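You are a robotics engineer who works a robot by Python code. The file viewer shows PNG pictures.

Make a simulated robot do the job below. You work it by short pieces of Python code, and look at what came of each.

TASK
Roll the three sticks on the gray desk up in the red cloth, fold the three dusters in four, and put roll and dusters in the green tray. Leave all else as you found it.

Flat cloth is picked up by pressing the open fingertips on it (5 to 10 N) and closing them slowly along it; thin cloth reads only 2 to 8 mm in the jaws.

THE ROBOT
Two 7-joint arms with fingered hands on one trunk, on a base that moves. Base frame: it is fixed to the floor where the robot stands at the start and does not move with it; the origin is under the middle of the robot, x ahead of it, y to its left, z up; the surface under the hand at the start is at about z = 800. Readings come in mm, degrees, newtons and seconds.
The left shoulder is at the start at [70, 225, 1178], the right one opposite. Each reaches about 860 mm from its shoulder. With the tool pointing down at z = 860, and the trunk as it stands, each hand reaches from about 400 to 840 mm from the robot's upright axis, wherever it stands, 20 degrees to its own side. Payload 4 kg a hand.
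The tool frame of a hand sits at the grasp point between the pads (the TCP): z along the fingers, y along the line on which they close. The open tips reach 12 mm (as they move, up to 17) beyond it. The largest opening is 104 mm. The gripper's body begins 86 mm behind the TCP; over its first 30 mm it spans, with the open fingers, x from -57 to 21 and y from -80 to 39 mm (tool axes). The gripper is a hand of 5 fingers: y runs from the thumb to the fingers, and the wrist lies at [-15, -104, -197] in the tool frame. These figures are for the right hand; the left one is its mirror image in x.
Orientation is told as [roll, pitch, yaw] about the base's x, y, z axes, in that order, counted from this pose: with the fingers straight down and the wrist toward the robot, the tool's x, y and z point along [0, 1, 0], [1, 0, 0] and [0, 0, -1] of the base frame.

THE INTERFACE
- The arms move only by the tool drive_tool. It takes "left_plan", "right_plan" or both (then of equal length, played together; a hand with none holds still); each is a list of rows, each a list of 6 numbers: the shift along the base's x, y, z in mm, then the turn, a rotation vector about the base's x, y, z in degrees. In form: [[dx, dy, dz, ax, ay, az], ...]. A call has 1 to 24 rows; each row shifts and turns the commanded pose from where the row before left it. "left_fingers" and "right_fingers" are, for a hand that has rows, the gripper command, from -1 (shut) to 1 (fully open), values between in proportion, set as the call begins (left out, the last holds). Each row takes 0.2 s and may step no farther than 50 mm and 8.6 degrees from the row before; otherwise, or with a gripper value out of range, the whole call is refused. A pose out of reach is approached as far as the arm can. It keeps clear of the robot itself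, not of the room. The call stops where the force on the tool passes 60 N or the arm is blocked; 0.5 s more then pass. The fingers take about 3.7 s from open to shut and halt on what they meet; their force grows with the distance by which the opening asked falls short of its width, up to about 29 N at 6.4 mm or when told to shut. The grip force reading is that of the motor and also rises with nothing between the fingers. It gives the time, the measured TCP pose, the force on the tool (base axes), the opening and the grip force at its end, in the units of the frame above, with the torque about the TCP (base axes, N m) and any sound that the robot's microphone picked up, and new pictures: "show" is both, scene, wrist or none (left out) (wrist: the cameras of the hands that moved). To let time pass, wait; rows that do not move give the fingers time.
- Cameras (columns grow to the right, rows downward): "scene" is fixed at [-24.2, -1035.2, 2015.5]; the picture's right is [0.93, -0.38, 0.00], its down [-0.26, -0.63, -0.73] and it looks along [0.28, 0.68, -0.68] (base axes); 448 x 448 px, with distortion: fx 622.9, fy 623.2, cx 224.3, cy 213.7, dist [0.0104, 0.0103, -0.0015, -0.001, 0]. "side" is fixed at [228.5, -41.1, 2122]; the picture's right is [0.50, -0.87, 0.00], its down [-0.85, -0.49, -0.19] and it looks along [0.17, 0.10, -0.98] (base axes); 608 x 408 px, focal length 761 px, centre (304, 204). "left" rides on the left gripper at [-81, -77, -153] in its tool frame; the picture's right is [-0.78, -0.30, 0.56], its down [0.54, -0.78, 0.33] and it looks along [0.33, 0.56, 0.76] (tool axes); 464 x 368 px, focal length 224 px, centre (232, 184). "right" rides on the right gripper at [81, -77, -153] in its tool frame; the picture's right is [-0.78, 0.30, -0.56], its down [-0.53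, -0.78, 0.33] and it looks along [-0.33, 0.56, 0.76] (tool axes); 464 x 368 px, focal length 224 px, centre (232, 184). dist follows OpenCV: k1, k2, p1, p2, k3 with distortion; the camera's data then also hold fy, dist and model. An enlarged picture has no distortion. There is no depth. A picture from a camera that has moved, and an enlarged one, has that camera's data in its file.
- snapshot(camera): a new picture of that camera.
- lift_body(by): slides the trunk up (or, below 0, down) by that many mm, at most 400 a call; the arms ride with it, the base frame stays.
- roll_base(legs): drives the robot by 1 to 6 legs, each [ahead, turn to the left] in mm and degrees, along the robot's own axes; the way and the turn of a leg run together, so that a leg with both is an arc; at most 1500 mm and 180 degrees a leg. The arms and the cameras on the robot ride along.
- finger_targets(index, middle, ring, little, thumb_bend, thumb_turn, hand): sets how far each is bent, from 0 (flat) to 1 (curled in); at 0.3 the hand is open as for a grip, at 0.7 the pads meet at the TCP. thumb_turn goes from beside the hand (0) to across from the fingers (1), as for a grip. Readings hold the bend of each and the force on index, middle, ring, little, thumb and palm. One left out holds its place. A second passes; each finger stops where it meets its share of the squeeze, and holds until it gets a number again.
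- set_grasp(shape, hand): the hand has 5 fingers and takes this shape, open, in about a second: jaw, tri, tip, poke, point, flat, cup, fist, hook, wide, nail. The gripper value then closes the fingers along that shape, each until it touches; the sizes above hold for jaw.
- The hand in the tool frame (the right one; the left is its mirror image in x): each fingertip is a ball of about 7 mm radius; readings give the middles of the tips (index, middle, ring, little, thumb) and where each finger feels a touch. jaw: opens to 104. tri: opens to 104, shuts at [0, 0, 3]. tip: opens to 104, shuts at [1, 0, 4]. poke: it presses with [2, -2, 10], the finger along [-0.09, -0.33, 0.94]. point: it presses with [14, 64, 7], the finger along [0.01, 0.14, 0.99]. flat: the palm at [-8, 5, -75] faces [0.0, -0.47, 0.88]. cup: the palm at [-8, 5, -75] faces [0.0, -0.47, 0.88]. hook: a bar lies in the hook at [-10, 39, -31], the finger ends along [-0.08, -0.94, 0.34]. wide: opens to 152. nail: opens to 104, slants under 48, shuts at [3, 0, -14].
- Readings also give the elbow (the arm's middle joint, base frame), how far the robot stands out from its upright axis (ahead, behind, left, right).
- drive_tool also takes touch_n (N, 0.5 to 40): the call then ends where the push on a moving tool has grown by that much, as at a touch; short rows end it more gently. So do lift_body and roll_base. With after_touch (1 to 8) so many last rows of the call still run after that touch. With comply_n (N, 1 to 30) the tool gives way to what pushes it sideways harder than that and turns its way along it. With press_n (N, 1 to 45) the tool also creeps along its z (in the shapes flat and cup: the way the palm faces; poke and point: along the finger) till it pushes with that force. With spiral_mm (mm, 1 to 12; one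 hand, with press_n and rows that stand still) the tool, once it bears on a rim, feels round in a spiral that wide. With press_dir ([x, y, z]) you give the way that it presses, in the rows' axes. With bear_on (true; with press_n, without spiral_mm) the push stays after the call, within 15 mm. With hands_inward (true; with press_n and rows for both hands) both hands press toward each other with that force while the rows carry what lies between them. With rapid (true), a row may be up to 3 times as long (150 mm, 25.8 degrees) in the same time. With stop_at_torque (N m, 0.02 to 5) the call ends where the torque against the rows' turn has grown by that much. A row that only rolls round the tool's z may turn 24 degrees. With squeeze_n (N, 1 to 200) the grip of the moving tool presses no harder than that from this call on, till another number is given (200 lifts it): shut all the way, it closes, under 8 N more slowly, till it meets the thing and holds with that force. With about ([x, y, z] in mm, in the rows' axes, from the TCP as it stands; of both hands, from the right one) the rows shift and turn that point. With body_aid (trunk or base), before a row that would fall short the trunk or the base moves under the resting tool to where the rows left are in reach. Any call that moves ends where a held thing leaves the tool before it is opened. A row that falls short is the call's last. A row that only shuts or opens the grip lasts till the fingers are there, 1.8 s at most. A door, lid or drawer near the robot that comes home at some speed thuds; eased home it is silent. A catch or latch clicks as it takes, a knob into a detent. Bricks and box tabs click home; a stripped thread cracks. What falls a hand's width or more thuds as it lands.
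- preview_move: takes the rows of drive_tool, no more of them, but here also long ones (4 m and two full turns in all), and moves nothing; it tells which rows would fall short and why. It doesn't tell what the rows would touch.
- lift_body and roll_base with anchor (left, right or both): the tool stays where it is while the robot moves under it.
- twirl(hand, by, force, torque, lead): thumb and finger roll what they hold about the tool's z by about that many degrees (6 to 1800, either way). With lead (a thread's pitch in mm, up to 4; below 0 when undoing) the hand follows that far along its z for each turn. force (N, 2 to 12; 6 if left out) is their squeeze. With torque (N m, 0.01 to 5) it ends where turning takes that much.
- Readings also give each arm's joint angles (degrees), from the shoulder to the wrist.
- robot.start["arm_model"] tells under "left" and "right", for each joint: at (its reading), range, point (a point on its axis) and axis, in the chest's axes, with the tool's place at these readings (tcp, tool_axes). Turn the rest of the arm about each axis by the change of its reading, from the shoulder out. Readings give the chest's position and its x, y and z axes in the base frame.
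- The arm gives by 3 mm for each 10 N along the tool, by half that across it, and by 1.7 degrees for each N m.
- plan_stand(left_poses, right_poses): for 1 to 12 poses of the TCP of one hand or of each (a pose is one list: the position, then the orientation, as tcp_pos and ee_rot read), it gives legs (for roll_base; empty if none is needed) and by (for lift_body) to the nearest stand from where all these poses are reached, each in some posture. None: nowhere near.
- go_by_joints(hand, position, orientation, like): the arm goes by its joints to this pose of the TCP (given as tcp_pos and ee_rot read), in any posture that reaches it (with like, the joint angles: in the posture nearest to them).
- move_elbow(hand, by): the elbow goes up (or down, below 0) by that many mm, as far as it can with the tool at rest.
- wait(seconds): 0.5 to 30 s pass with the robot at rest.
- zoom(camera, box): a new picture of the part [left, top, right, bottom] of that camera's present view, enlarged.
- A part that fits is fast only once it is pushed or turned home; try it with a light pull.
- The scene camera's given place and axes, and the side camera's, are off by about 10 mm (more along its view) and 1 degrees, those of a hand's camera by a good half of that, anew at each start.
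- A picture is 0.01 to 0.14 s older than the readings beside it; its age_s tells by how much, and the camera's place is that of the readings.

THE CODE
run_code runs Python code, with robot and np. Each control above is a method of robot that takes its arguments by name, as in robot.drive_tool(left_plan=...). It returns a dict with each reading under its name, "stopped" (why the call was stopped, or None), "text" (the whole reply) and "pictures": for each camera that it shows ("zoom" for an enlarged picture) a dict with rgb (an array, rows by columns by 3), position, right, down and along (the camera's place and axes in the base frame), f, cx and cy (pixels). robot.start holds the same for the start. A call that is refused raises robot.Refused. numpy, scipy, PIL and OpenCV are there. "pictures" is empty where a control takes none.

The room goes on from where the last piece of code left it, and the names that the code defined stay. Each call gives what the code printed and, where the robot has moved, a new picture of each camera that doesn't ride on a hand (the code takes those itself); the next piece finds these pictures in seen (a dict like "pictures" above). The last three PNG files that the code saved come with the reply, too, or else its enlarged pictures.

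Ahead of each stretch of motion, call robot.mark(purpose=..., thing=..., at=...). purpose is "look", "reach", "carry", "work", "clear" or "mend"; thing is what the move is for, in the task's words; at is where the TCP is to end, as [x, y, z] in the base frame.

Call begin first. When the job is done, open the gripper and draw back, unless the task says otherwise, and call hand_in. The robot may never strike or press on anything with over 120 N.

Request:
begin()

```text
The code runs in /workdir/runs/start0.
time: 0.0
left_tcp_pos: [477.0, 352.0, 906.1]
left_ee_rot: [0.0, 0.0, 0.0]
left_force: [0.0, 0.0, 0.0]
left_wrist_torque: [0.0, 0.0, 0.0]
left_finger_gap: 103.6
left_grasp_force: 0.0
left_shape: jaw
left_bend: [0.3, 0.3, 0.3, 0.3, 0.3, 0.97]
left_finger forces: [0.0, 0.0, 0.1, 0.1, 0.0, 0.0]
left_fingertips: [[-6.5, 58.1, 2.6], [10.7, 58.8, 3.6], [28.3, 60.2, 0.2], [43.5, 56.4, -19.1], [-0.1, -58.9, 1.6]]
left_joint angles: [11.6, 23.7, 15.2, 122.8, 28.1, -100.3, 0.9]
left_elbow: [149.0, 362.0, 887.0]
right_tcp_pos: [506.2, -53.4, 958.0]
right_ee_rot: [0.0, 0.0, 0.0]
right_force: [0.0, 0.0, 0.0]
right_wrist_torque: [0.0, 0.0, 0.0]
right_finger_gap: 103.6
right_grasp_force: 0.0
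right_shape: jaw
right_bend: [0.3, 0.3, 0.3, 0.3, 0.3, 0.97]
right_finger forces: [0.0, 0.1, 0.1, 0.1, 0.0, 0.0]
right_fingertips: [[6.7, 58.2, 2.1], [-10.3, 59.4, 4.2], [-27.5, 58.8, 0.0], [-42.3, 56.8, -19.3], [0.3, -58.2, 2.6]]
right_joint angles: [62.0, 25.7, -63.4, 117.3, -145.4, 103.4, -109.9]
right_elbow: [344.0, -352.0, 1042.0]
trunk travel left (down, up): [-673.0, 267.0]
robot x, y, heading: [-0.5, 0.5, -0.1]
stands out: [580.0, 270.0, 430.0, 420.0]
chest position: [0.2, 0.1, 1177.4]
chest axes: [[1.0, 0.0, -0.0002], [0.0, 1.0, -0.0001], [0.0002, 0.0001, 1.0]]
at 0 s; pictures: scene, side
```

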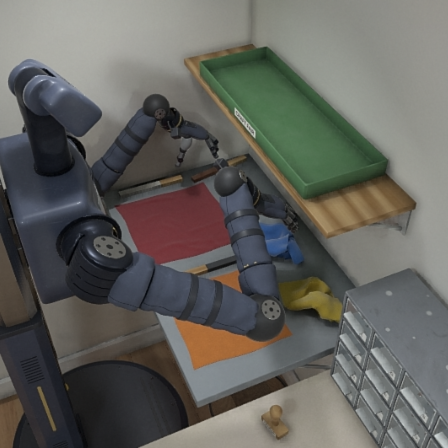

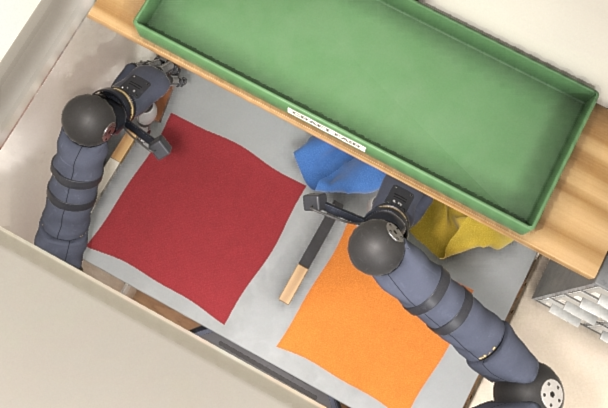

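```python
from PIL import Image
import numpy as np, cv2, json
print(robot.start.keys())
for k,v in robot.start['pictures'].items():
    print(k,{a:(b if a!='rgb' else b.shape) for a,b in v.items()})
P={}
for c in ['left','right']:
    r=robot.snapshot(camera=c)
    P[c]=r['pictures'][c]
    print(c,{a:(b if a!='rgb' else b.shape) for a,b in P[c].items()})
def save(p,name,s=2):
    im=Image.fromarray(np.asarray(p['rgb']).astype(np.uint8))
    im=im.resize((int(im.width*s),int(im.height*s)),Image.LANCZOS); im.save(name)
save(P['left'],'l.png'); save(P['right'],'r.png'); save(robot.start['pictures']['scene'],'s.png')
print(robot.start['arm_model'])
```

```text
dict_keys(['stopped', 'text', 'time', 'left_tcp_pos', 'left_ee_rot', 'left_force', 'left_wrist_torque', 'left_finger_gap', 'left_grasp_force', 'left_shape', 'left_bend', 'left_finger forces', 'left_fingertips', 'left_joint angles', 'left_elbow', 'right_tcp_pos', 'right_ee_rot', 'right_force', 'right_wrist_torque', 'right_finger_gap', 'right_grasp_force', 'right_shape', 'right_bend', 'right_finger forces', 'right_fingertips', 'right_joint angles', 'right_elbow', 'trunk travel left (down, up)', 'robot x, y, heading', 'stands out', 'chest position', 'chest axes', 'pictures', 'arm_model'])
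scene {'position': array([  -24.2, -1035.2,  2015.5]), 'right': array([ 0.9252, -0.3795,  0.    ]), 'down': array([-0.2593, -0.6323, -0.73  ]), 'along': array([ 0.277 ,  0.6754, -0.6834]), 'f': 622.9, 'cx': 224.3, 'cy': 213.7, 'fy': 623.2, 'dist': array([ 0.0104,  0.0103, -0.0015, -0.001 ,  0.    ]), 'model': 'radial', 'age_s': 0.092, 'rgb': (448, 448, 3)}
right {'position': array([ 430.5,   27.9, 1110.5]), 'right': array([ 0.2946, -0.7763,  0.5574]), 'down': array([-0.777 , -0.5341, -0.3331]), 'along': array([ 0.5562, -0.335 , -0.7605]), 'f': 224.4, 'cx': 232.0, 'cy': 184.0, 'age_s': 0.036, 'rgb': (368, 464, 3)}
left {'position': array([ 400.3,  270.6, 1058.1]), 'right': array([-0.297 , -0.7756, -0.557 ]), 'down': array([-0.7755,  0.5363, -0.3332]), 'along': array([ 0.5571,  0.3331, -0.7607]), 'f': 224.4, 'cx': 232.0, 'cy': 184.0, 'age_s': 0.054, 'rgb': (368, 464, 3)}
side {'position': array([ 228.5,  -41.1, 2122. ]), 'right': array([ 0.4977, -0.8674,  0.    ]), 'down': array([-0.851 , -0.4883, -0.1935]), 'along': array([ 0.1678,  0.0963, -0.9811]), 'f': 761.3, 'cx': 304.0, 'cy': 204.0, 'age_s': 0.068, 'rgb': (408, 608, 3)}
left {'position': array([ 400.3,  270.6, 1058.1]), 'right': array([-0.297 , -0.7756, -0.557 ]), 'down': array([-0.7755,  0.5363, -0.3332]), 'along': array([ 0.5571,  0.3331, -0.7607]), 'f': 224.4, 'cx': 232.0, 'cy': 184.0, 'age_s': 0.054, 'rgb': (368, 464, 3)}
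right {'position': array([ 430.5,   27.9, 1110.5]), 'right': array([ 0.2946, -0.7763,  0.5574]), 'down': array([-0.777 , -0.5341, -0.3331]), 'along': array([ 0.5562, -0.335 , -0.7605]), 'f': 224.4, 'cx': 232.0, 'cy': 184.0, 'age_s': 0.036, 'rgb': (368, 464, 3)}
{'left': {'at': [11.6, 23.71, 15.17, 122.76, 28.06, -100.32, 0.89], 'range': [[-66.0, 170.0], [-23.0, 147.0], [-147.0, 147.0], [2.0, 144.0], [-164.0, 164.0], [-115.0, 115.0], [-172.0, 172.0]], 'point': [[69.8, 154.9, 0.1], [69.8, 224.9, 0.1], [88.0, 264.7, -88.7], [149.1, 362.4, -289.9], [229.4, 370.2, -228.8], [372.2, 366.8, -73.8], [405.3, 366.8, -117.7]], 'axis': [[0.0, -1.0, -0.0001], [0.9795, 0.0, 0.2012], [-0.1842, -0.4022, 0.8968], [0.3345, -0.8836, -0.3276], [-0.6776, 0.0161, -0.7353], [-0.0129, -0.9999, -0.01], [-0.602, -0.0002, 0.7985]], 'slides': [False, False, False, False, False, False, False], 'tcp': [476.7, 351.9, -271.1], 'tool_axes': [[0.0005, 1.0, 0.0006], [1.0, -0.0005, 0.0003], [0.0003, 0.0006, -1.0]]}, 'right': {'at': [61.97, 25.67, -63.41, 117.35, -145.35, 103.36, -109.89], 'range': [[-66.0, 170.0], [-23.0, 147.0], [-147.0, 147.0], [2.0, 144.0], [-164.0, 164.0], [-115.0, 115.0], [-172.0, 172.0]], 'point': [[69.8, -155.1, 0.1], [69.8, -225.1, 0.1], [148.6, -268.0, -41.9], [343.4, -351.9, -135.4], [375.0, -261.5, -102.9], [401.4, -68.6, -22.0], [434.5, -68.6, -65.9]], 'axis': [[0.0, -1.0, -0.0001], [-0.4698, 0.0001, -0.8828], [0.7956, -0.4332, -0.4235], [0.249, -0.4035, 0.8804], [0.125, 0.9149, 0.3839], [-0.7508, 0.3402, -0.5661], [0.6021, 0.0002, -0.7984]], 'slides': [False, False, False, False, False, False, False], 'tcp': [505.9, -53.6, -219.2], 'tool_axes': [[-0.0001, 1.0, 0.0002], [1.0, 0.0001, 0.0004], [0.0004, 0.0002, -1.0]]}}
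at 0 s; pictures: l.png, r.png, s.png
```

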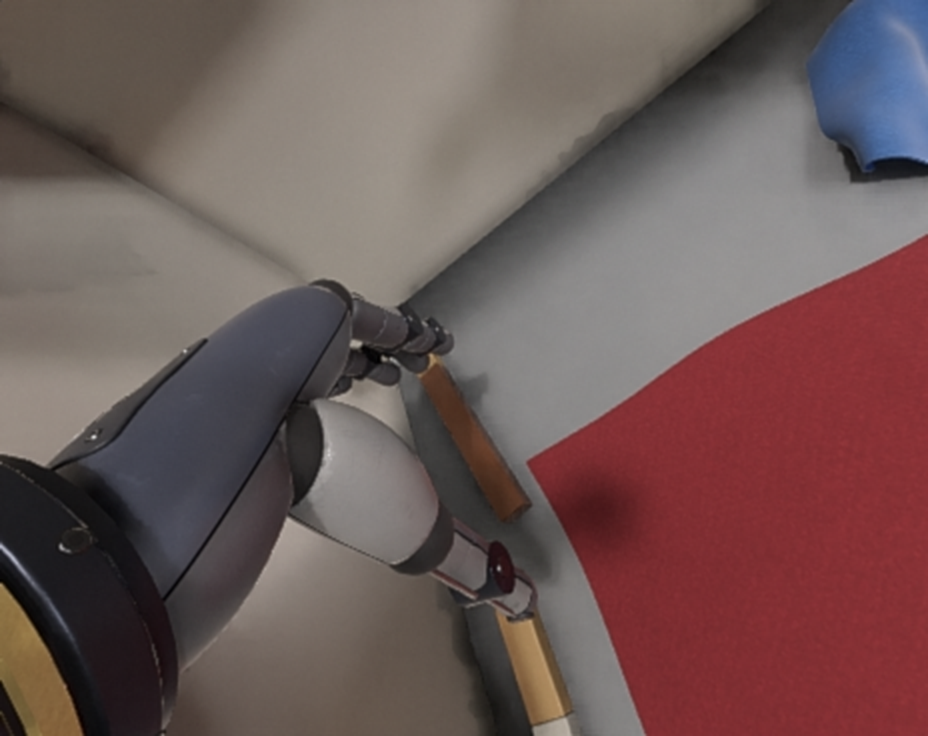

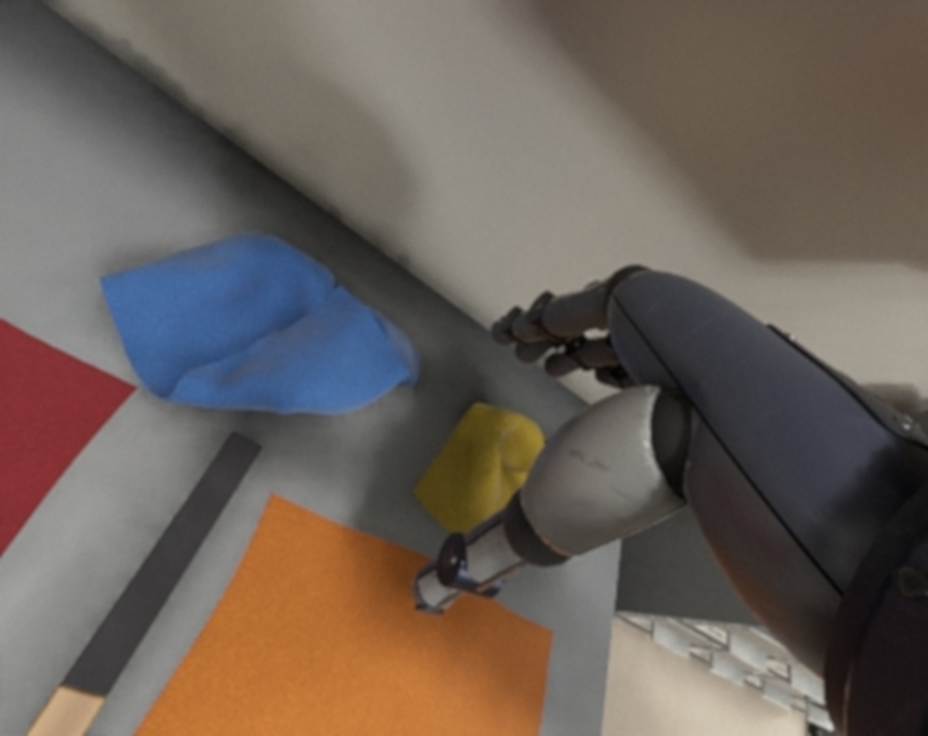

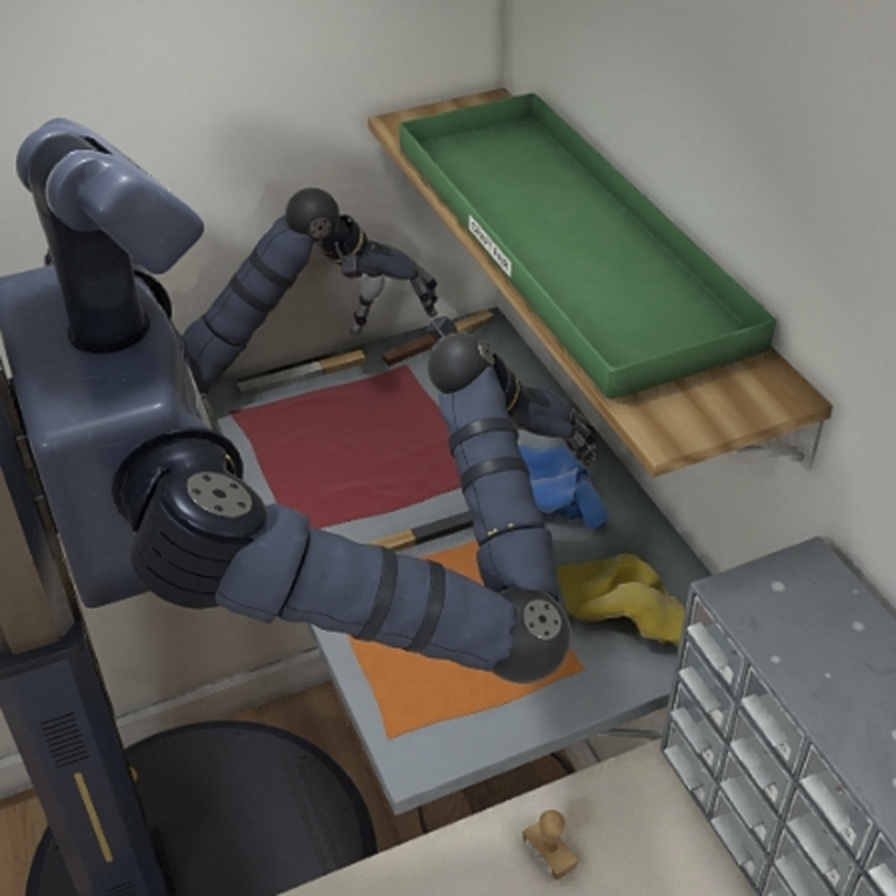

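```python
Z={}
def zoom(cam,box,name):
    r=robot.zoom(camera=cam,box=box); p=r['pictures']['zoom']; Z[name]=p
    Image.fromarray(np.asarray(p['rgb']).astype(np.uint8)).save(name+'.png')
    print(name,p['rgb'].shape,p['f'],p['cx'],p['cy'])
    return p
zoom('scene',[100,130,280,280],'z1')
zoom('side',[0,0,304,330],'z2')
zoom('side',[260,100,608,408],'z3')
```

```text
z1 (448, 448, 3) 1550.7 309.1 245.5
z2 (408, 608, 3) 941.3 375.9 252.2
z3 (408, 608, 3) 1008.5 205.3 137.8
at 0 s; pictures: z1.png, z2.png, z3.png
```

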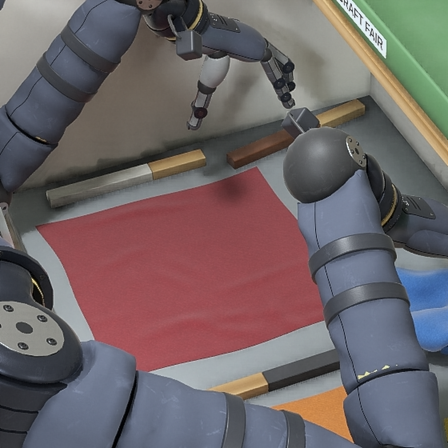

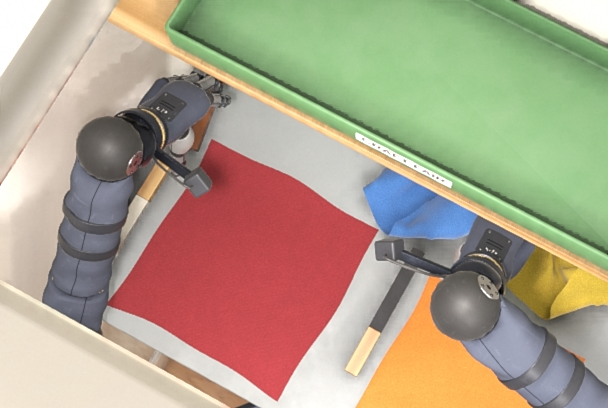

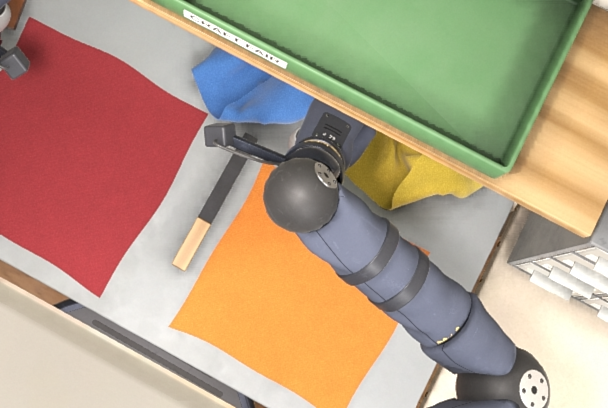

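```python
from scipy.spatial.transform import Rotation as Rot
from PIL import ImageDraw
def ray(p,u,v):
    fy=p.get('fy',p['f'])
    if p.get('dist') is not None:
        K=np.array([[p['f'],0,p['cx']],[0,fy,p['cy']],[0,0,1.]])
        x,y=cv2.undistortPoints(np.array([[[u,v]]],float),K,np.array(p['dist'],float))[0,0]
    else:
        x=(u-p['cx'])/p['f']; y=(v-p['cy'])/fy
    d=np.array(p['along'])+x*np.array(p['right'])+y*np.array(p['down'])
    return np.array(p['position'],float),d/np.linalg.norm(d)
def onz(p,u,v,z=800):
    o,d=ray(p,u,v); return o+d*(z-o[2])/d[2]
def proj(p,X):
    X=np.asarray(X,float); D=X-np.array(p['position'])
    zc=D@np.array(p['along']); x=D@np.array(p['right'])/zc; y=D@np.array(p['down'])/zc
    if p.get('dist') is not None:
        k1,k2,p1,p2,k3=p['dist']; r2=x*x+y*y; g=1+k1*r2+k2*r2*r2+k3*r2**3
        x,y=x*g+2*p1*x*y+p2*(r2+2*x*x), y*g+p1*(r2+2*y*y)+2*p2*x*y
    u=p['cx']+p['f']*x; v=p['cy']+p.get('fy',p['f'])*y
    u=np.where(zc>1,u,-1e4); v=np.where(zc>1,v,-1e4)
    return np.stack([u,v],-1)
def tri(obs):
    A=np.zeros((3,3)); b=np.zeros(3)
    for p,u,v in obs:
        o,d=ray(p,u,v); M=np.eye(3)-np.outer(d,d); A+=M; b+=M@o
    X=np.linalg.solve(A,b)
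    return X,[round(float(np.linalg.norm(np.cross(X-ray(p,u,v)[0],ray(p,u,v)[1]))),1) for p,u,v in obs]
def ortho(p,name=None,z=800,xr=(150,800),yr=(-520,520),s=1.0,grid=50):
    # image: up = +x, left = +y
    xs=np.arange(xr[1],xr[0],-1/s); ys=np.arange(yr[1],yr[0],-1/s)
    X,Y=np.meshgrid(xs,ys,indexing='ij')
    uv=proj(p,np.stack([X,Y,np.full_like(X,z)],-1)).astype(np.float32)
    im=cv2.remap(np.asarray(p['rgb']).astype(np.uint8),uv[...,0]-0.5,uv[...,1]-0.5,cv2.INTER_CUBIC)
    I=Image.fromarray(im); d=ImageDraw.Draw(I,'RGBA')
    if grid:
        for x in range(int(np.ceil(xr[0]/grid))*grid,xr[1]+1,grid):
            r=(xr[1]-x)*s; d.line([(0,r),(I.width,r)],fill=(255,255,255,70)); d.text((2,r-11),str(x),fill=(0,255,255,255))
        for y in range(int(np.ceil(yr[0]/grid))*grid,yr[1]+1,grid):
            c=(yr[1]-y)*s; d.line([(c,0),(c,I.height)],fill=(255,255,255,70)); d.text((c+2,2),str(y),fill=(0,255,255,255))
    if name: I.save(name)
    return I
S0=robot.start['pictures']
ortho(S0['side'],'o1.png'); ortho(S0['scene'],'o2.png')
a=ortho(S0['left'],yr=(0,520)); b=ortho(S0['right'],yr=(-520,200))
I=Image.new('RGB',(a.width+b.width,a.height)); I.paste(a,(0,0)); I.paste(b,(a.width,0)); I.save('o3.png')
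```

```text
at 0 s; pictures: o1.png, o2.png, o3.png
```

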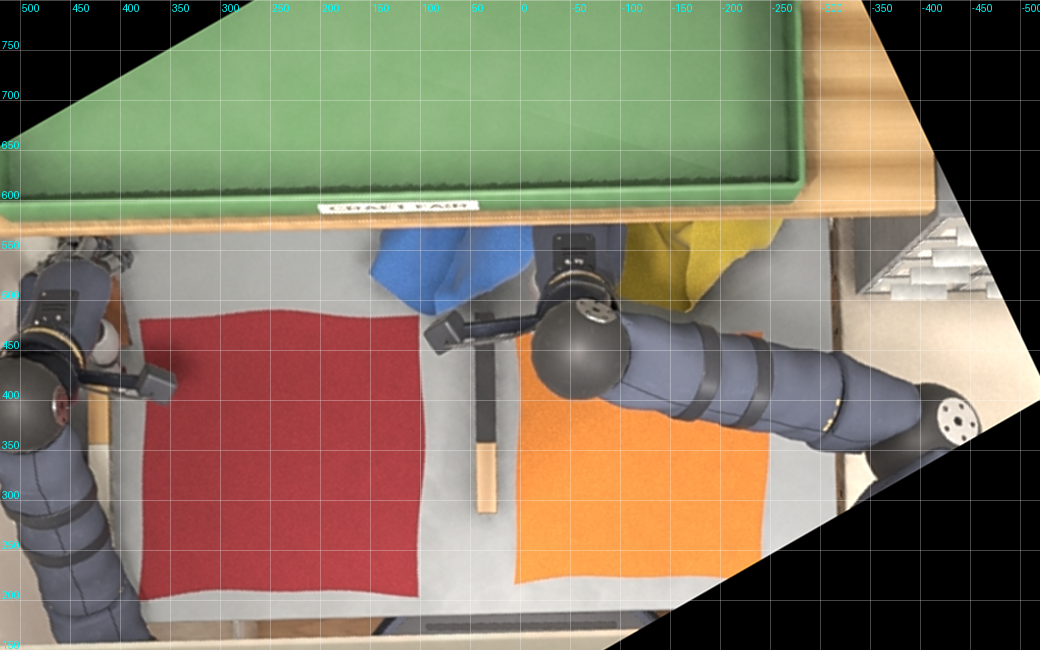

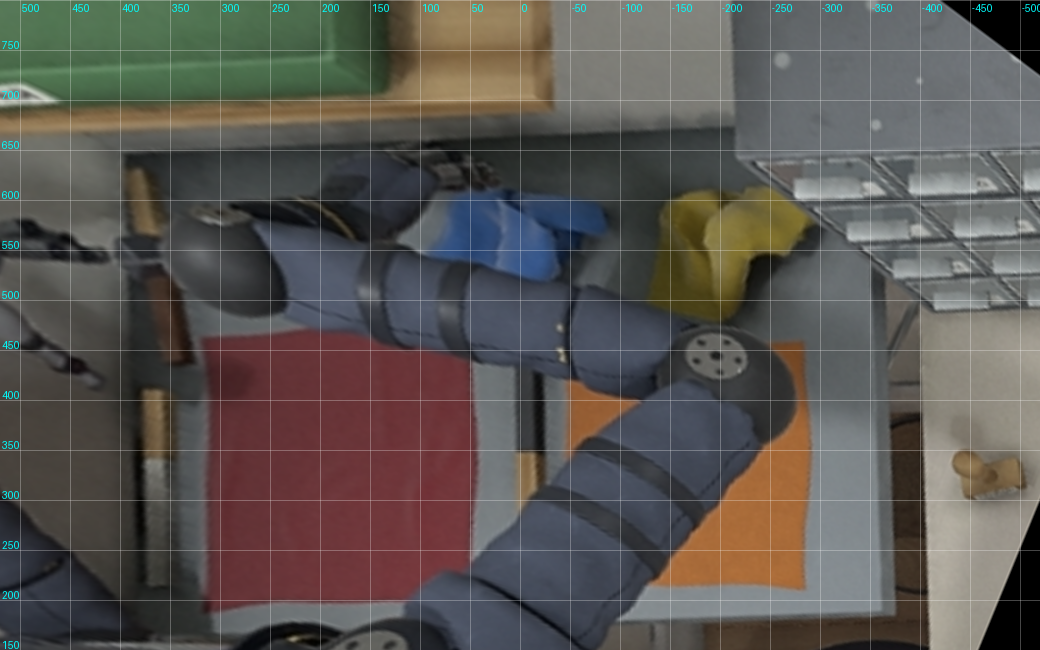

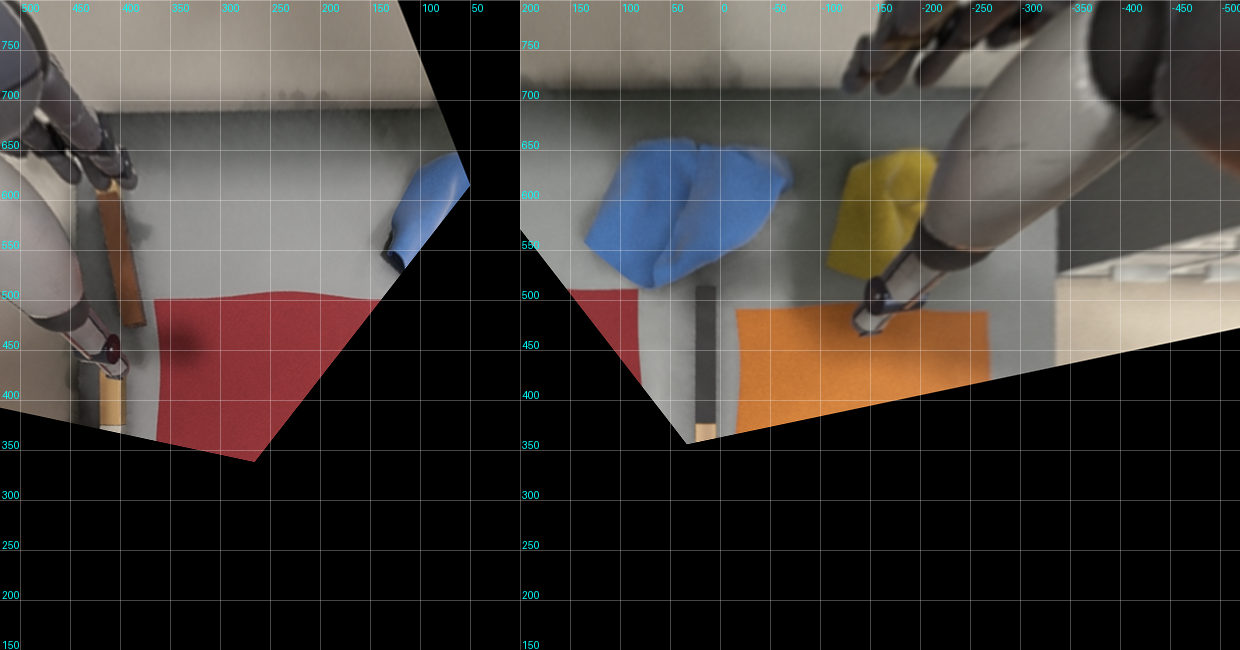

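```python
def big(cam,name,nx=3,ny=3,box=None):
    # stitched high-res undistorted picture from enlarged tiles
    base=robot.snapshot(camera=cam)['pictures'][cam]
    H,W=base['rgb'].shape[:2]
    if box is None: box=[0,0,W,H]
    l,t,r,b=box
    tw=(r-l)/nx; th=(b-t)/ny
    sc=min(W/tw,H/th)
    f=base['f']*sc; cx=(base['cx']-l)*sc; cy=(base['cy']-t)*sc
    OW=int((r-l)*sc); OH=int((b-t)*sc)
    out=np.zeros((OH,OW,3),np.float32); wt=np.zeros((OH,OW,1),np.float32)
    for i in range(nx):
        for j in range(ny):
            bb=[int(l+i*tw),int(t+j*th),int(np.ceil(l+(i+1)*tw)),int(np.ceil(t+(j+1)*th))]
            bb=[max(bb[0]-2,0),max(bb[1]-2,0),min(bb[2]+2,W),min(bb[3]+2,H)]
            p=robot.zoom(camera=cam,box=bb)['pictures']['zoom']
            k=f/p['f']
            M=np.array([[k,0,cx-k*p['cx']+0.5*k-0.5],[0,k,cy-k*p['cy']+0.5*k-0.5]])
            im=cv2.warpAffine(np.asarray(p['rgb']).astype(np.float32),M,(OW,OH),flags=cv2.INTER_LINEAR)
            m=cv2.warpAffine(np.ones(p['rgb'].shape[:2],np.float32),M,(OW,OH),flags=cv2.INTER_LINEAR)[...,None]
            out+=im; wt+=m
    out=(out/np.maximum(wt,1e-3)).clip(0,255).astype(np.uint8)
    q=dict(position=base['position'],right=base['right'],down=base['down'],along=base['along'],f=f,cx=cx,cy=cy,rgb=out,cam=cam)
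    if name: Image.fromarray(out).save(name+'.png')
    Z[name]=q
    return q
bs=big('scene','bscene',3,3)
bd=big('side','bside',3,3)
print(bs['rgb'].shape,bd['rgb'].shape)
```

```text
(1344, 1344, 3) (1224, 1824, 3)
at 0 s; pictures: bscene.png, bside.png
```

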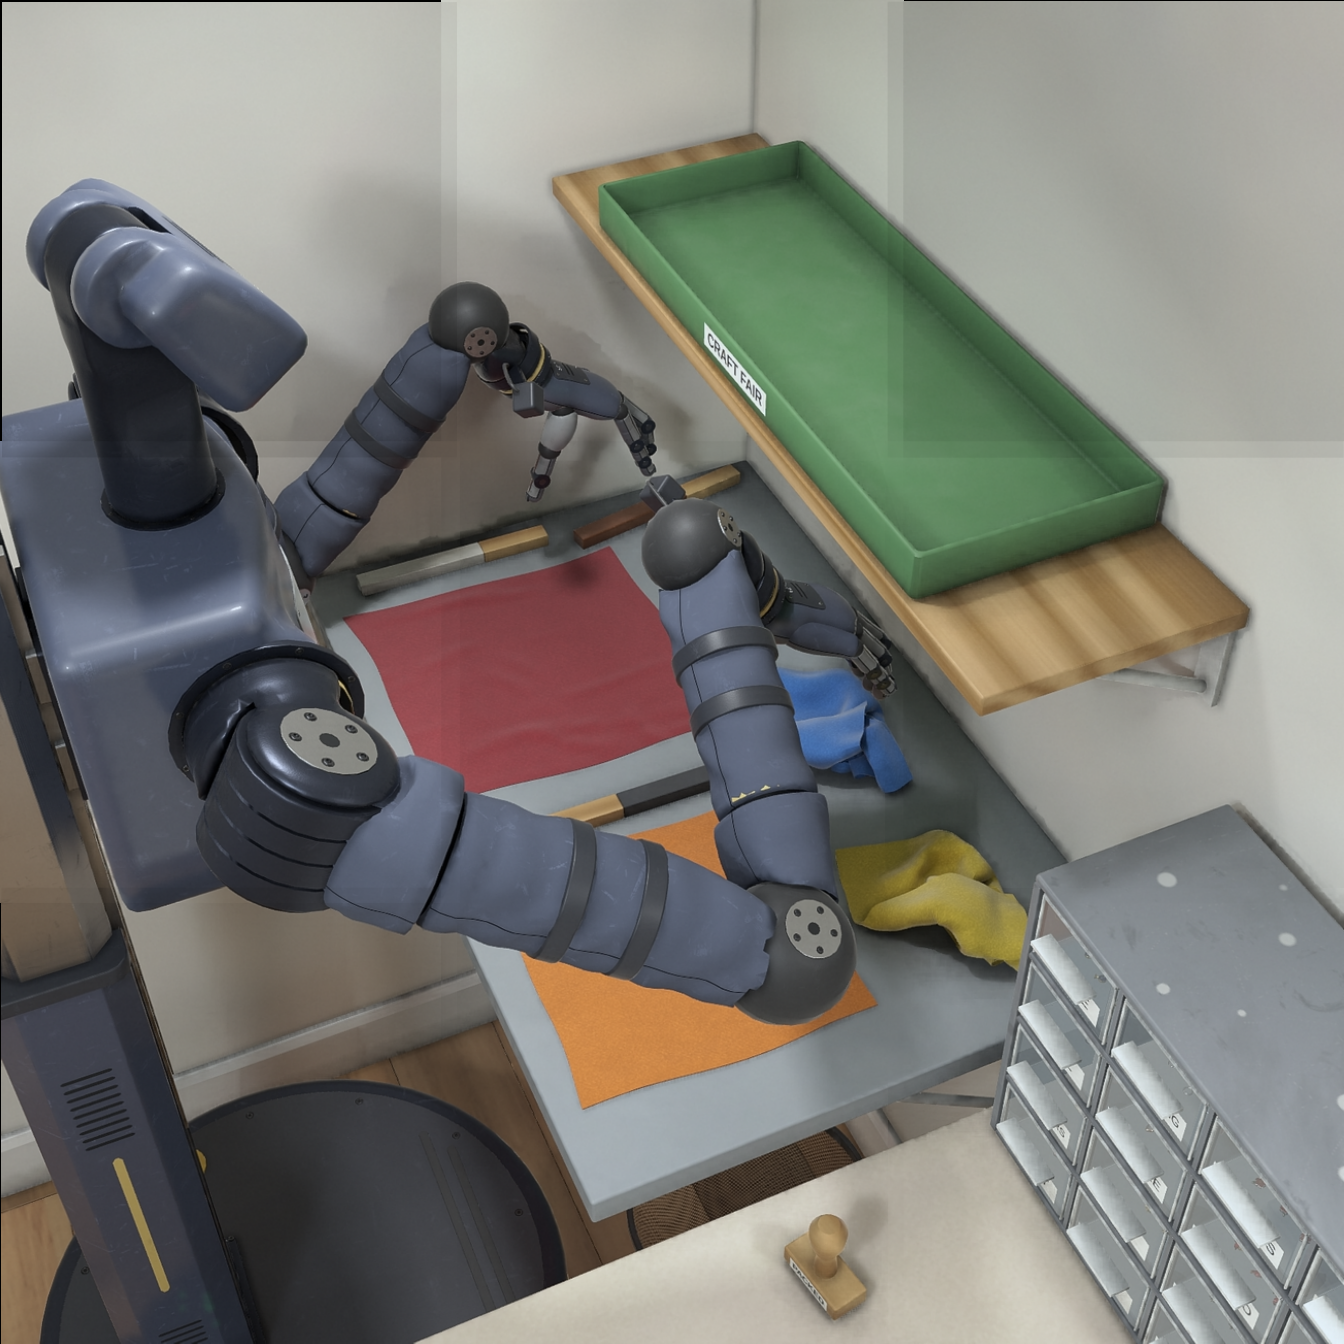

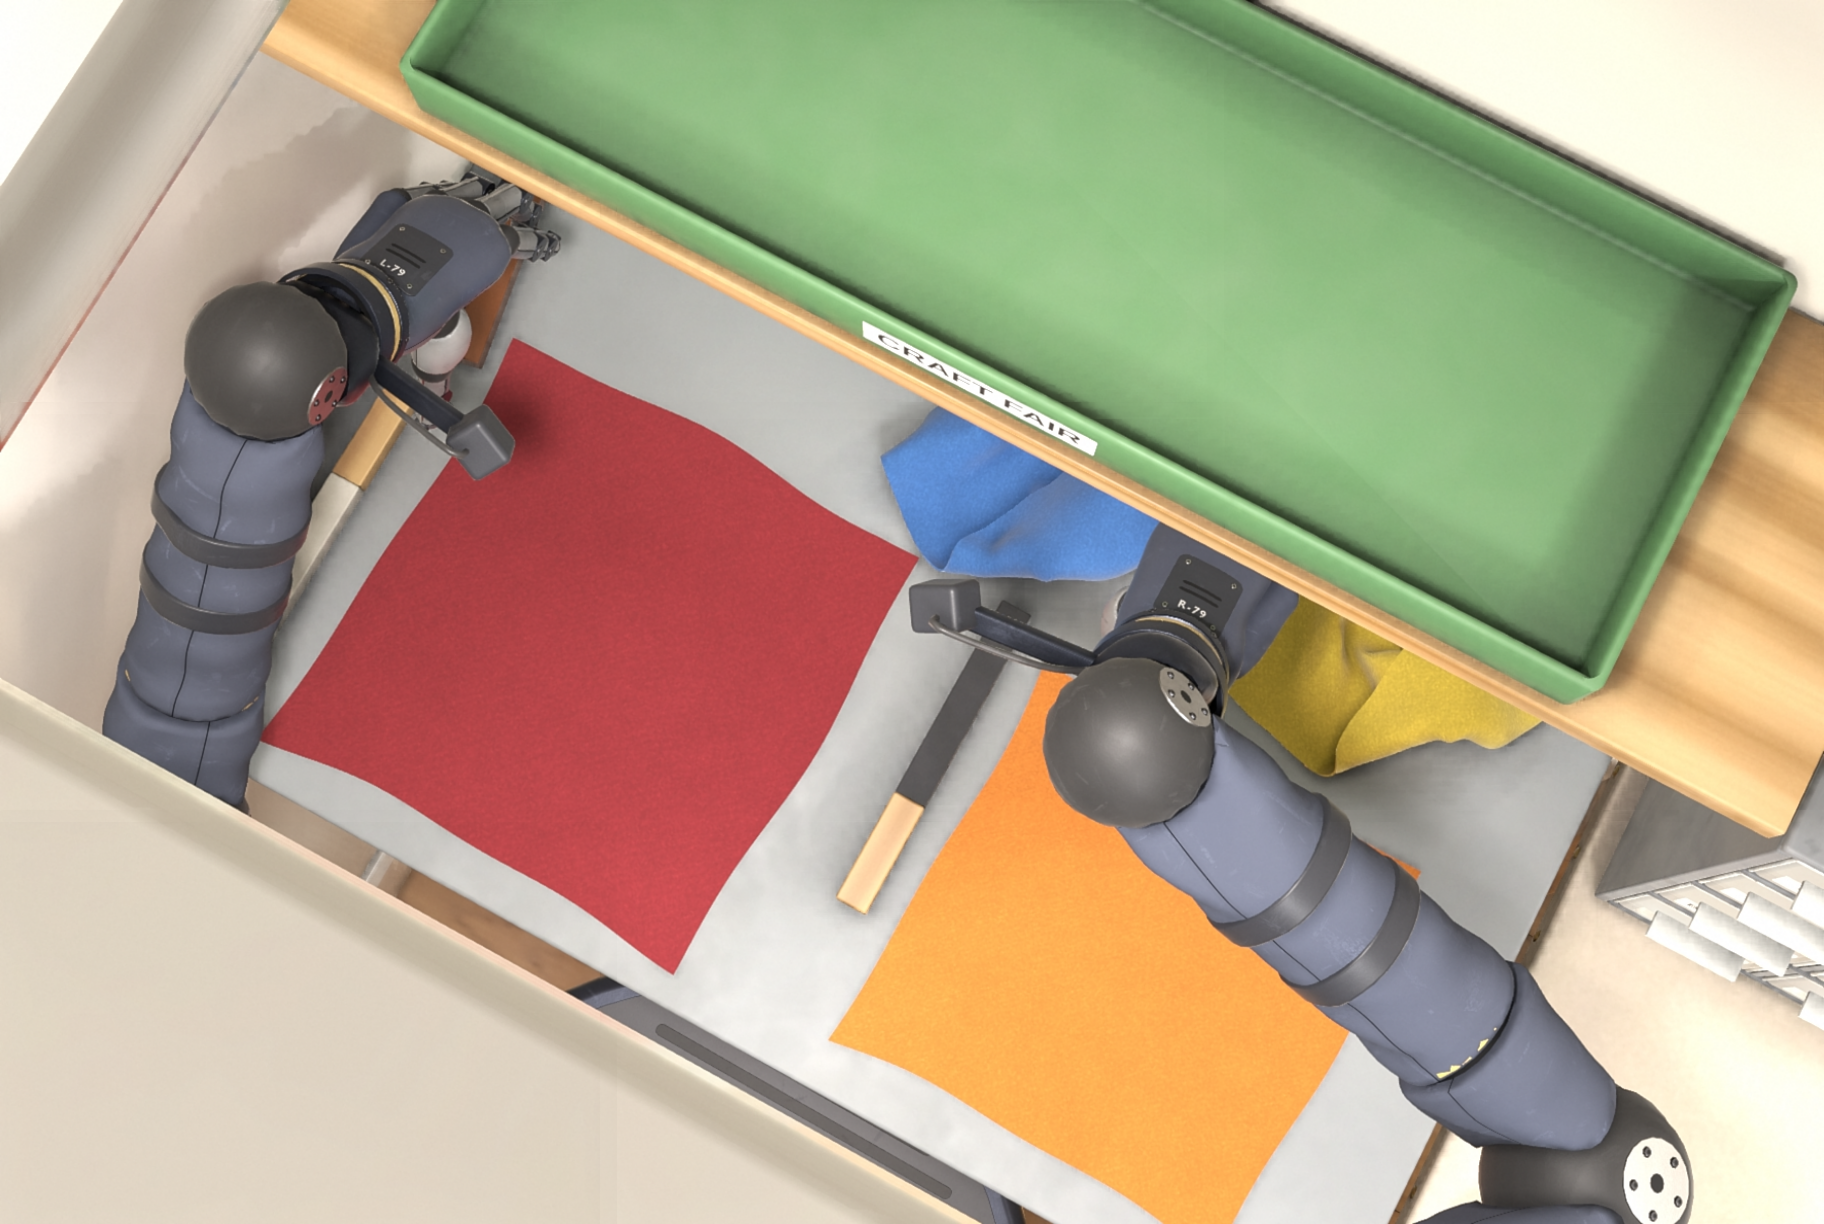

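```python
bl=big('left','bleft',3,3); br=big('right','bright',3,3)
r=robot.preview_move(left_plan=[[-150,0,0,0,0,0]])
print(r['text']); print(r.keys())
```

```text
left hand would fall short: row 1 (row 1: joint 4 at its end (1 is at the shoulder); short by 22.0 mm and 0.0 degrees; the last pose is in reach with the trunk moved by 50.0 mm; with body_aid the robot looks for a place from which the rows are in reach)
left fingertips at the last pose, as now bent (base frame): [[385.0, 346.0, 903.0], [386.0, 363.0, 902.0], [387.0, 380.0, 906.0], [384.0, 395.0, 925.0], [268.0, 352.0, 904.0]]
dict_keys(['stopped', 'text', 'left hand would fall short', 'left fingertips at the last pose, as now bent (base frame)', 'pictures'])
at 0 s; pictures: scene, side, bleft.png, bright.png
```

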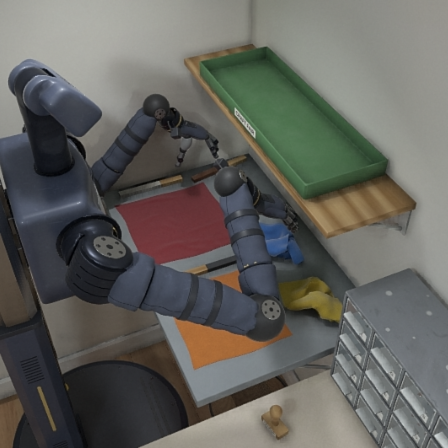

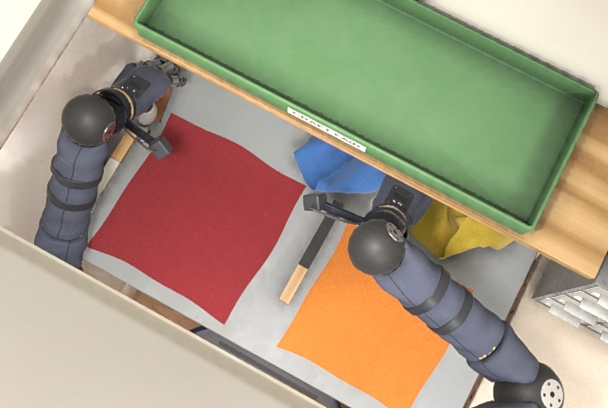

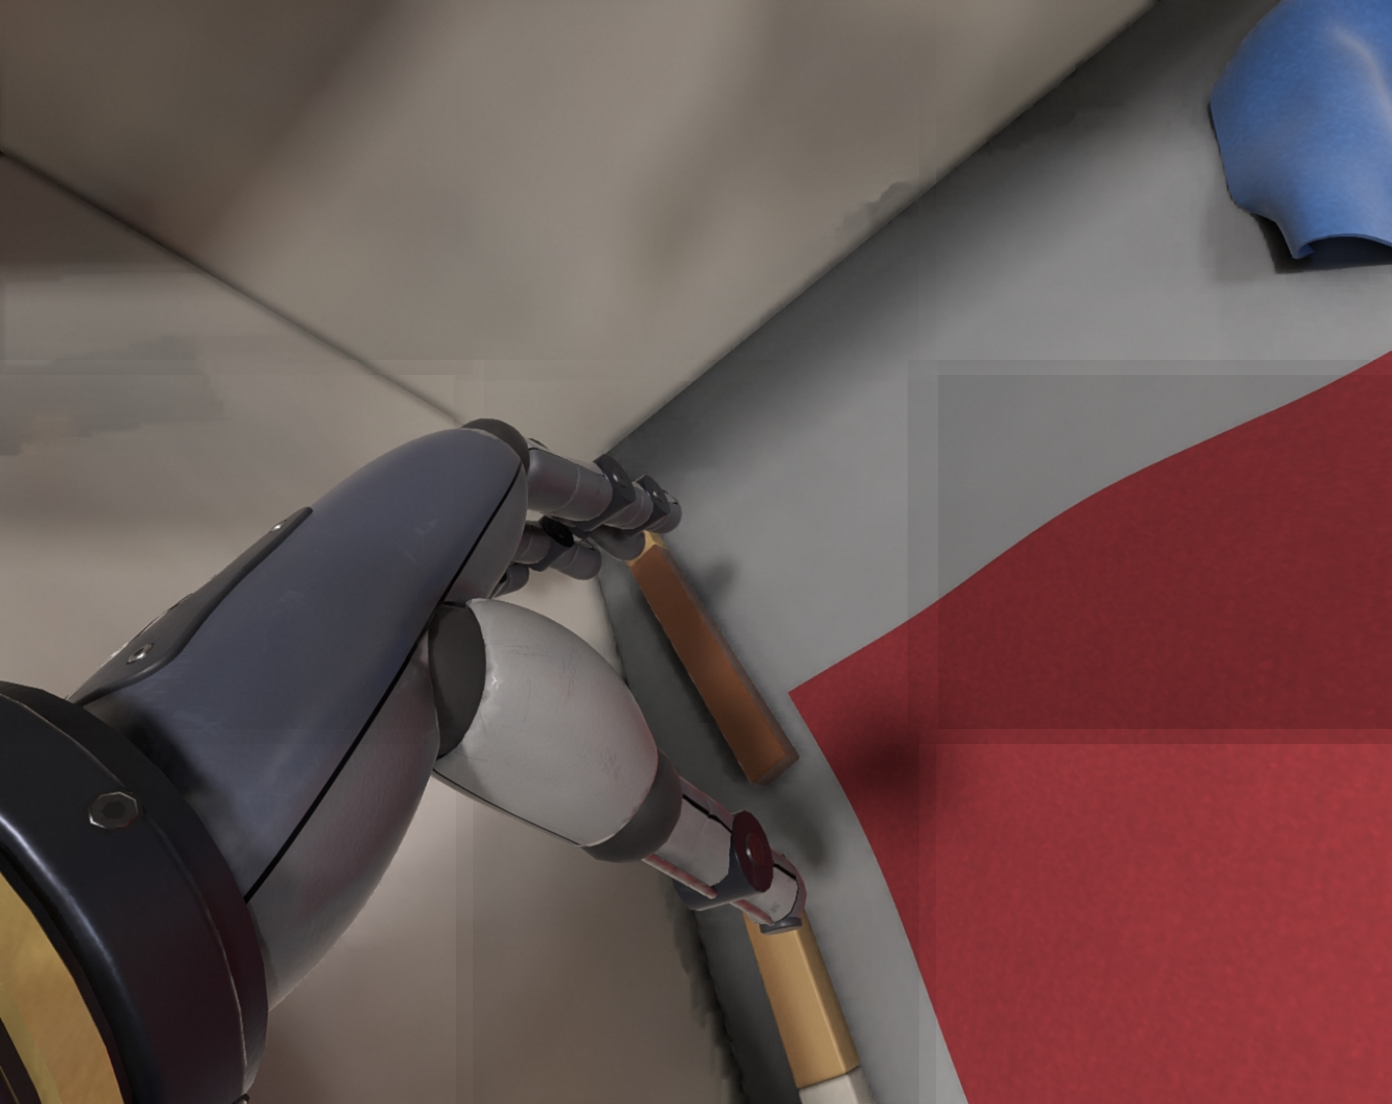

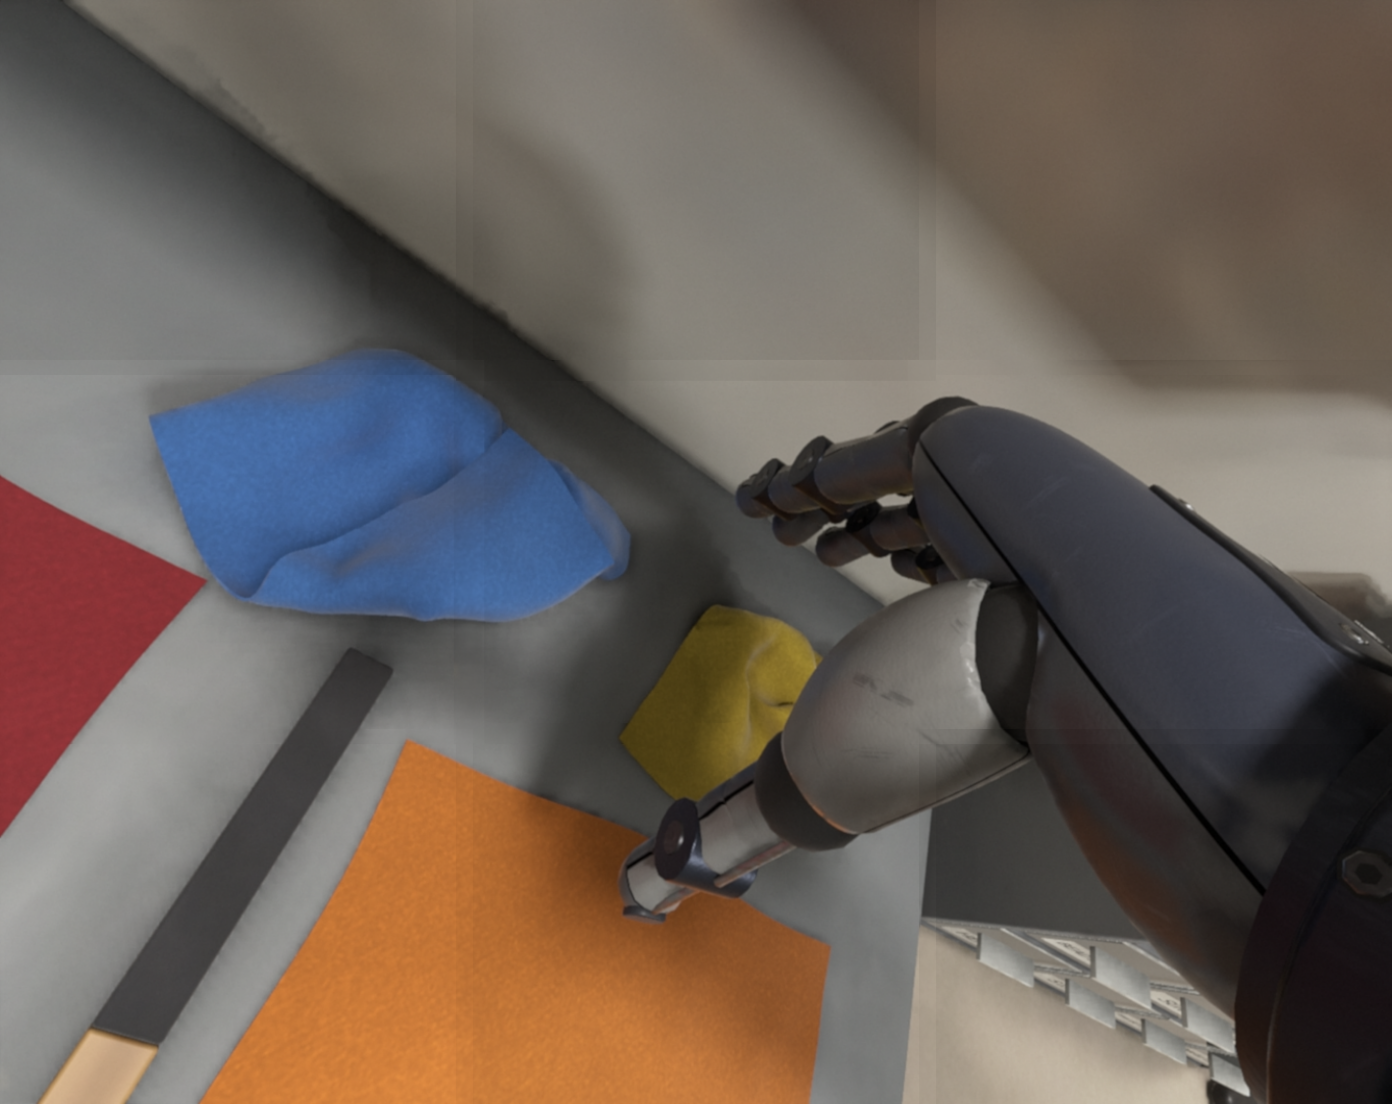

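```python
from scipy.optimize import least_squares
R0=np.array([[0,1,0],[1,0,0],[0,0,-1.]]).T
def Rof(rpy): return Rot.from_euler('xyz',rpy,degrees=True).as_matrix()@R0
def rpyof(R): return Rot.from_matrix(R@R0.T).as_euler('xyz',degrees=True)
CAL={c:np.zeros(6) for c in ['scene','side','left','right']}
def fix(p,cam=None,cal=None):
    cam=cam or p['cam']; c=(CAL if cal is None else cal)[cam]
    A=np.stack([p['right'],p['down'],p['along']],1).astype(float)
    U,_,Vt=np.linalg.svd(A); A=U@Vt
    B=A@Rot.from_rotvec(np.radians(c[3:])).as_matrix()
    q=dict(p); q['position']=np.array(p['position'],float)+A@c[:3]; q['right'],q['down'],q['along']=B[:,0],B[:,1],B[:,2]; q['cam']=cam
    return q
st=robot.start
def tp(h,v,s=st): return np.array(s[h+'_tcp_pos'])+Rof(s[h+'_ee_rot'])@np.array(v,float)
known={'lw':tp('left',[15,-104,-197]),'rw':tp('right',[-15,-104,-197]),'re':np.array([343.6,-351.8,1042.]),
 'li':tp('left',[-6.5,58.5,2.6]),'lt':tp('left',[0,-58.9,1.8]),'ri':tp('right',[6.5,58.5,2.4]),'rt':tp('right',[0,-58.5,2.4])}
OBS=[(bs,'rA',611,547),(bs,'rC',345,619),(bs,'oNR',584,1108),(bs,'oFR',877,1005),(bs,'tNR',917,553),(bs,'tFR',1163,480),(bs,'tNL',600,185),(bs,'tFL',801,142),
(bs,'sNR',982,702),(bs,'sNL',553,178),(bs,'sFR',1250,611),(bs,'sFL',756,133),(bs,'dFL',745,461),(bs,'dNR',594,1204),(bs,'lw',468,322),(bs,'rw',689,545),(bs,'re',787,953),(bs,'lt',534,493),
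(bd,'rA',515,339),(bd,'rB',917,557),(bd,'rC',263,739),(bd,'rD',674,974),(bd,'oNL',830,1040),(bd,'oFR',1421,873),(bd,'tNR',1600,686),(bd,'tFR',1794,277),(bd,'tNL',404,62),(bd,'sNR',1783,832),(bd,'sNL',264,42),(bd,'lw',265,360),(bd,'rw',1130,743),
(bl,'rA',789,692),(bl,'li',663,513),(bl,'lt',780,893),
(br,'rB',206,580),(br,'oFL',407,741),(br,'oFR',829,944),(br,'ri',756,497),(br,'rt',648,885),
(br,'k1a',91,1029),(br,'k1b',158,1046),(br,'k1c',350,648),(br,'k1d',392,670),(bd,'k1a',896,793),(bd,'k1b',923,807),(bd,'k1c',1003,600),(bd,'k1d',1029,614),(bs,'k1a',618,794),(bs,'k1b',624,806),
(bl,'k2j',857,1068),(bd,'k2j',363,490),(bs,'k2j',484,560),(bl,'k3e',798,758),(bd,'k3e',481,368),(bs,'k3e',583,547)]
groups={'desk':['rA','rB','rC','rD','oNR','oFR','oNL','oFL','dFL','dNR'],'tray':['tNR','tFR','tNL','tFL'],'shelf':['sNR','sNL','sFR','sFL'],'k1':['k1a','k1b','k1c','k1d']}
def bundle(OBS,known,groups,z0={'desk':800,'tray':1180,'shelf':1120,'k1':815},zprior={'desk':(801,4)},ksig={}):
    names=sorted({o[1] for o in OBS}-set(known)); cams=list(CAL); gs=list(groups)
    x0=[CAL[c] for c in cams]
    for n in names:
        g=[k for k in gs if n in groups[k]]; o=[o for o in OBS if o[1]==n][0]
        x0.append(onz(fix(o[0]),o[2],o[3],z0[g[0]] if g else 805))
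    x0=np.concatenate(x0+[[z0[g] for g in gs]])
    def unpack(x):
        cal={c:x[6*i:6*i+6] for i,c in enumerate(cams)}
        pts={n:x[24+3*i:27+3*i] for i,n in enumerate(names)}; pts.update(known)
        return cal,pts,dict(zip(gs,x[-len(gs):]))
    def res(x):
        cal,pts,zs=unpack(x); r=[]; cache={}
        for p,n,u,v in OBS:
            if id(p) not in cache: cache[id(p)]=fix(p,cal=cal)
            sg=ksig.get(n,1.5)
            r+=list((proj(cache[id(p)],pts[n])-[u,v])/sg)
        for c in cams:
            k=1 if c in('scene','side') else 0.55
            r+=list(cal[c][:3]/(np.array([7,7,12])*k))+list(cal[c][3:]/(0.7*k))
        for g in gs:
            r+=[(pts[n][2]-zs[g])/0.5 for n in groups[g] if n in pts]
            if g in zprior: r.append((zs[g]-zprior[g][0])/zprior[g][1])
        return np.array(r)
    s=least_squares(res,x0,loss='soft_l1',f_scale=2)
    cal,pts,zs=unpack(s.x); r=res(s.x)
    for i,o in enumerate(OBS):
        if np.hypot(*r[2*i:2*i+2])>2: print('res',o[0]['cam'],o[1],r[2*i:2*i+2].round(1))
    return cal,pts,zs
np.set_printoptions(suppress=True,precision=1,linewidth=150)
KS={'li':5,'lt':6,'ri':5,'rt':6,'re':4,'lw':2,'rw':2,'sNR':3,'sNL':3,'tNR':3,'tFR':3,'tNL':3,'k1b':3,'k2j':3,'k3e':3}
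cal,pts,zs=bundle(OBS,known,groups,ksig=KS)
for c in cal: print(c,np.round(cal[c],2).tolist())
for n in pts: print(n,pts[n])
print(zs)
CAL.update(cal)
ortho(fix(bd),'o1.png',z=zs['desk'],s=1.4,xr=(150,720),yr=(-400,500)); ortho(fix(bs),'o2.png',z=zs['desk'],s=1.4,xr=(150,720),yr=(-400,500))
```

```text
res scene sNL [2.  3.4]
scene [5.41, -1.22, -1.4, 1.03, 0.34, 1.06]
side [5.6, 3.54, -4.1, 0.46, 0.67, 0.49]
left [-1.49, 0.3, -4.08, 0.18, 0.15, -0.03]
right [-6.66, 3.71, -2.27, -0.17, -0.29, -0.1]
dFL [690.3 443.7 798.8]
dNR [ 208.2 -333.1  798.8]
k1a [371.7  29.1 812.5]
k1b [372.1  10.9 812.6]
k1c [501.8  29.4 812.6]
k1d [501.8  11.5 812.6]
k2j [374.6 395.3 803. ]
k3e [474.6 374.1 801. ]
oFL [482.4 -10.2 798.8]
oFR [ 481.8 -258.7  798.8]
oNL [231.3  -7.1 798.8]
oNR [ 231.2 -253.8  798.8]
rA [501.6 366.9 798.7]
rB [503.2  87.  798.8]
rC [219.7 367.7 798.8]
rD [220.   89.4 798.8]
sFL [ 691.3  436.1 1188.3]
sFR [ 702.1 -320.  1188.3]
sNL [ 483.3  412.7 1188.4]
sNR [ 495.2 -320.7 1188.2]
tFL [ 686.   332.3 1228.6]
tFR [ 695.9 -215.5 1228.6]
tNL [ 494.1  335.9 1228.6]
tNR [ 500.9 -219.5 1228.7]
lw [ 373.   367.  1103.1]
rw [ 402.2  -68.4 1155. ]
re [ 343.6 -351.8 1042. ]
li [535.5 345.5 903.5]
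lt [418.1 352.  904.3]
ri [564.7 -46.9 955.6]
rt [447.7 -53.4 955.6]
{'desk': np.float64(798.7563881049341), 'tray': np.float64(1228.64367894692), 'shelf': np.float64(1188.286595102243), 'k1': np.float64(812.5805107972691)}
at 0 s; pictures: o1.png, o2.png
```

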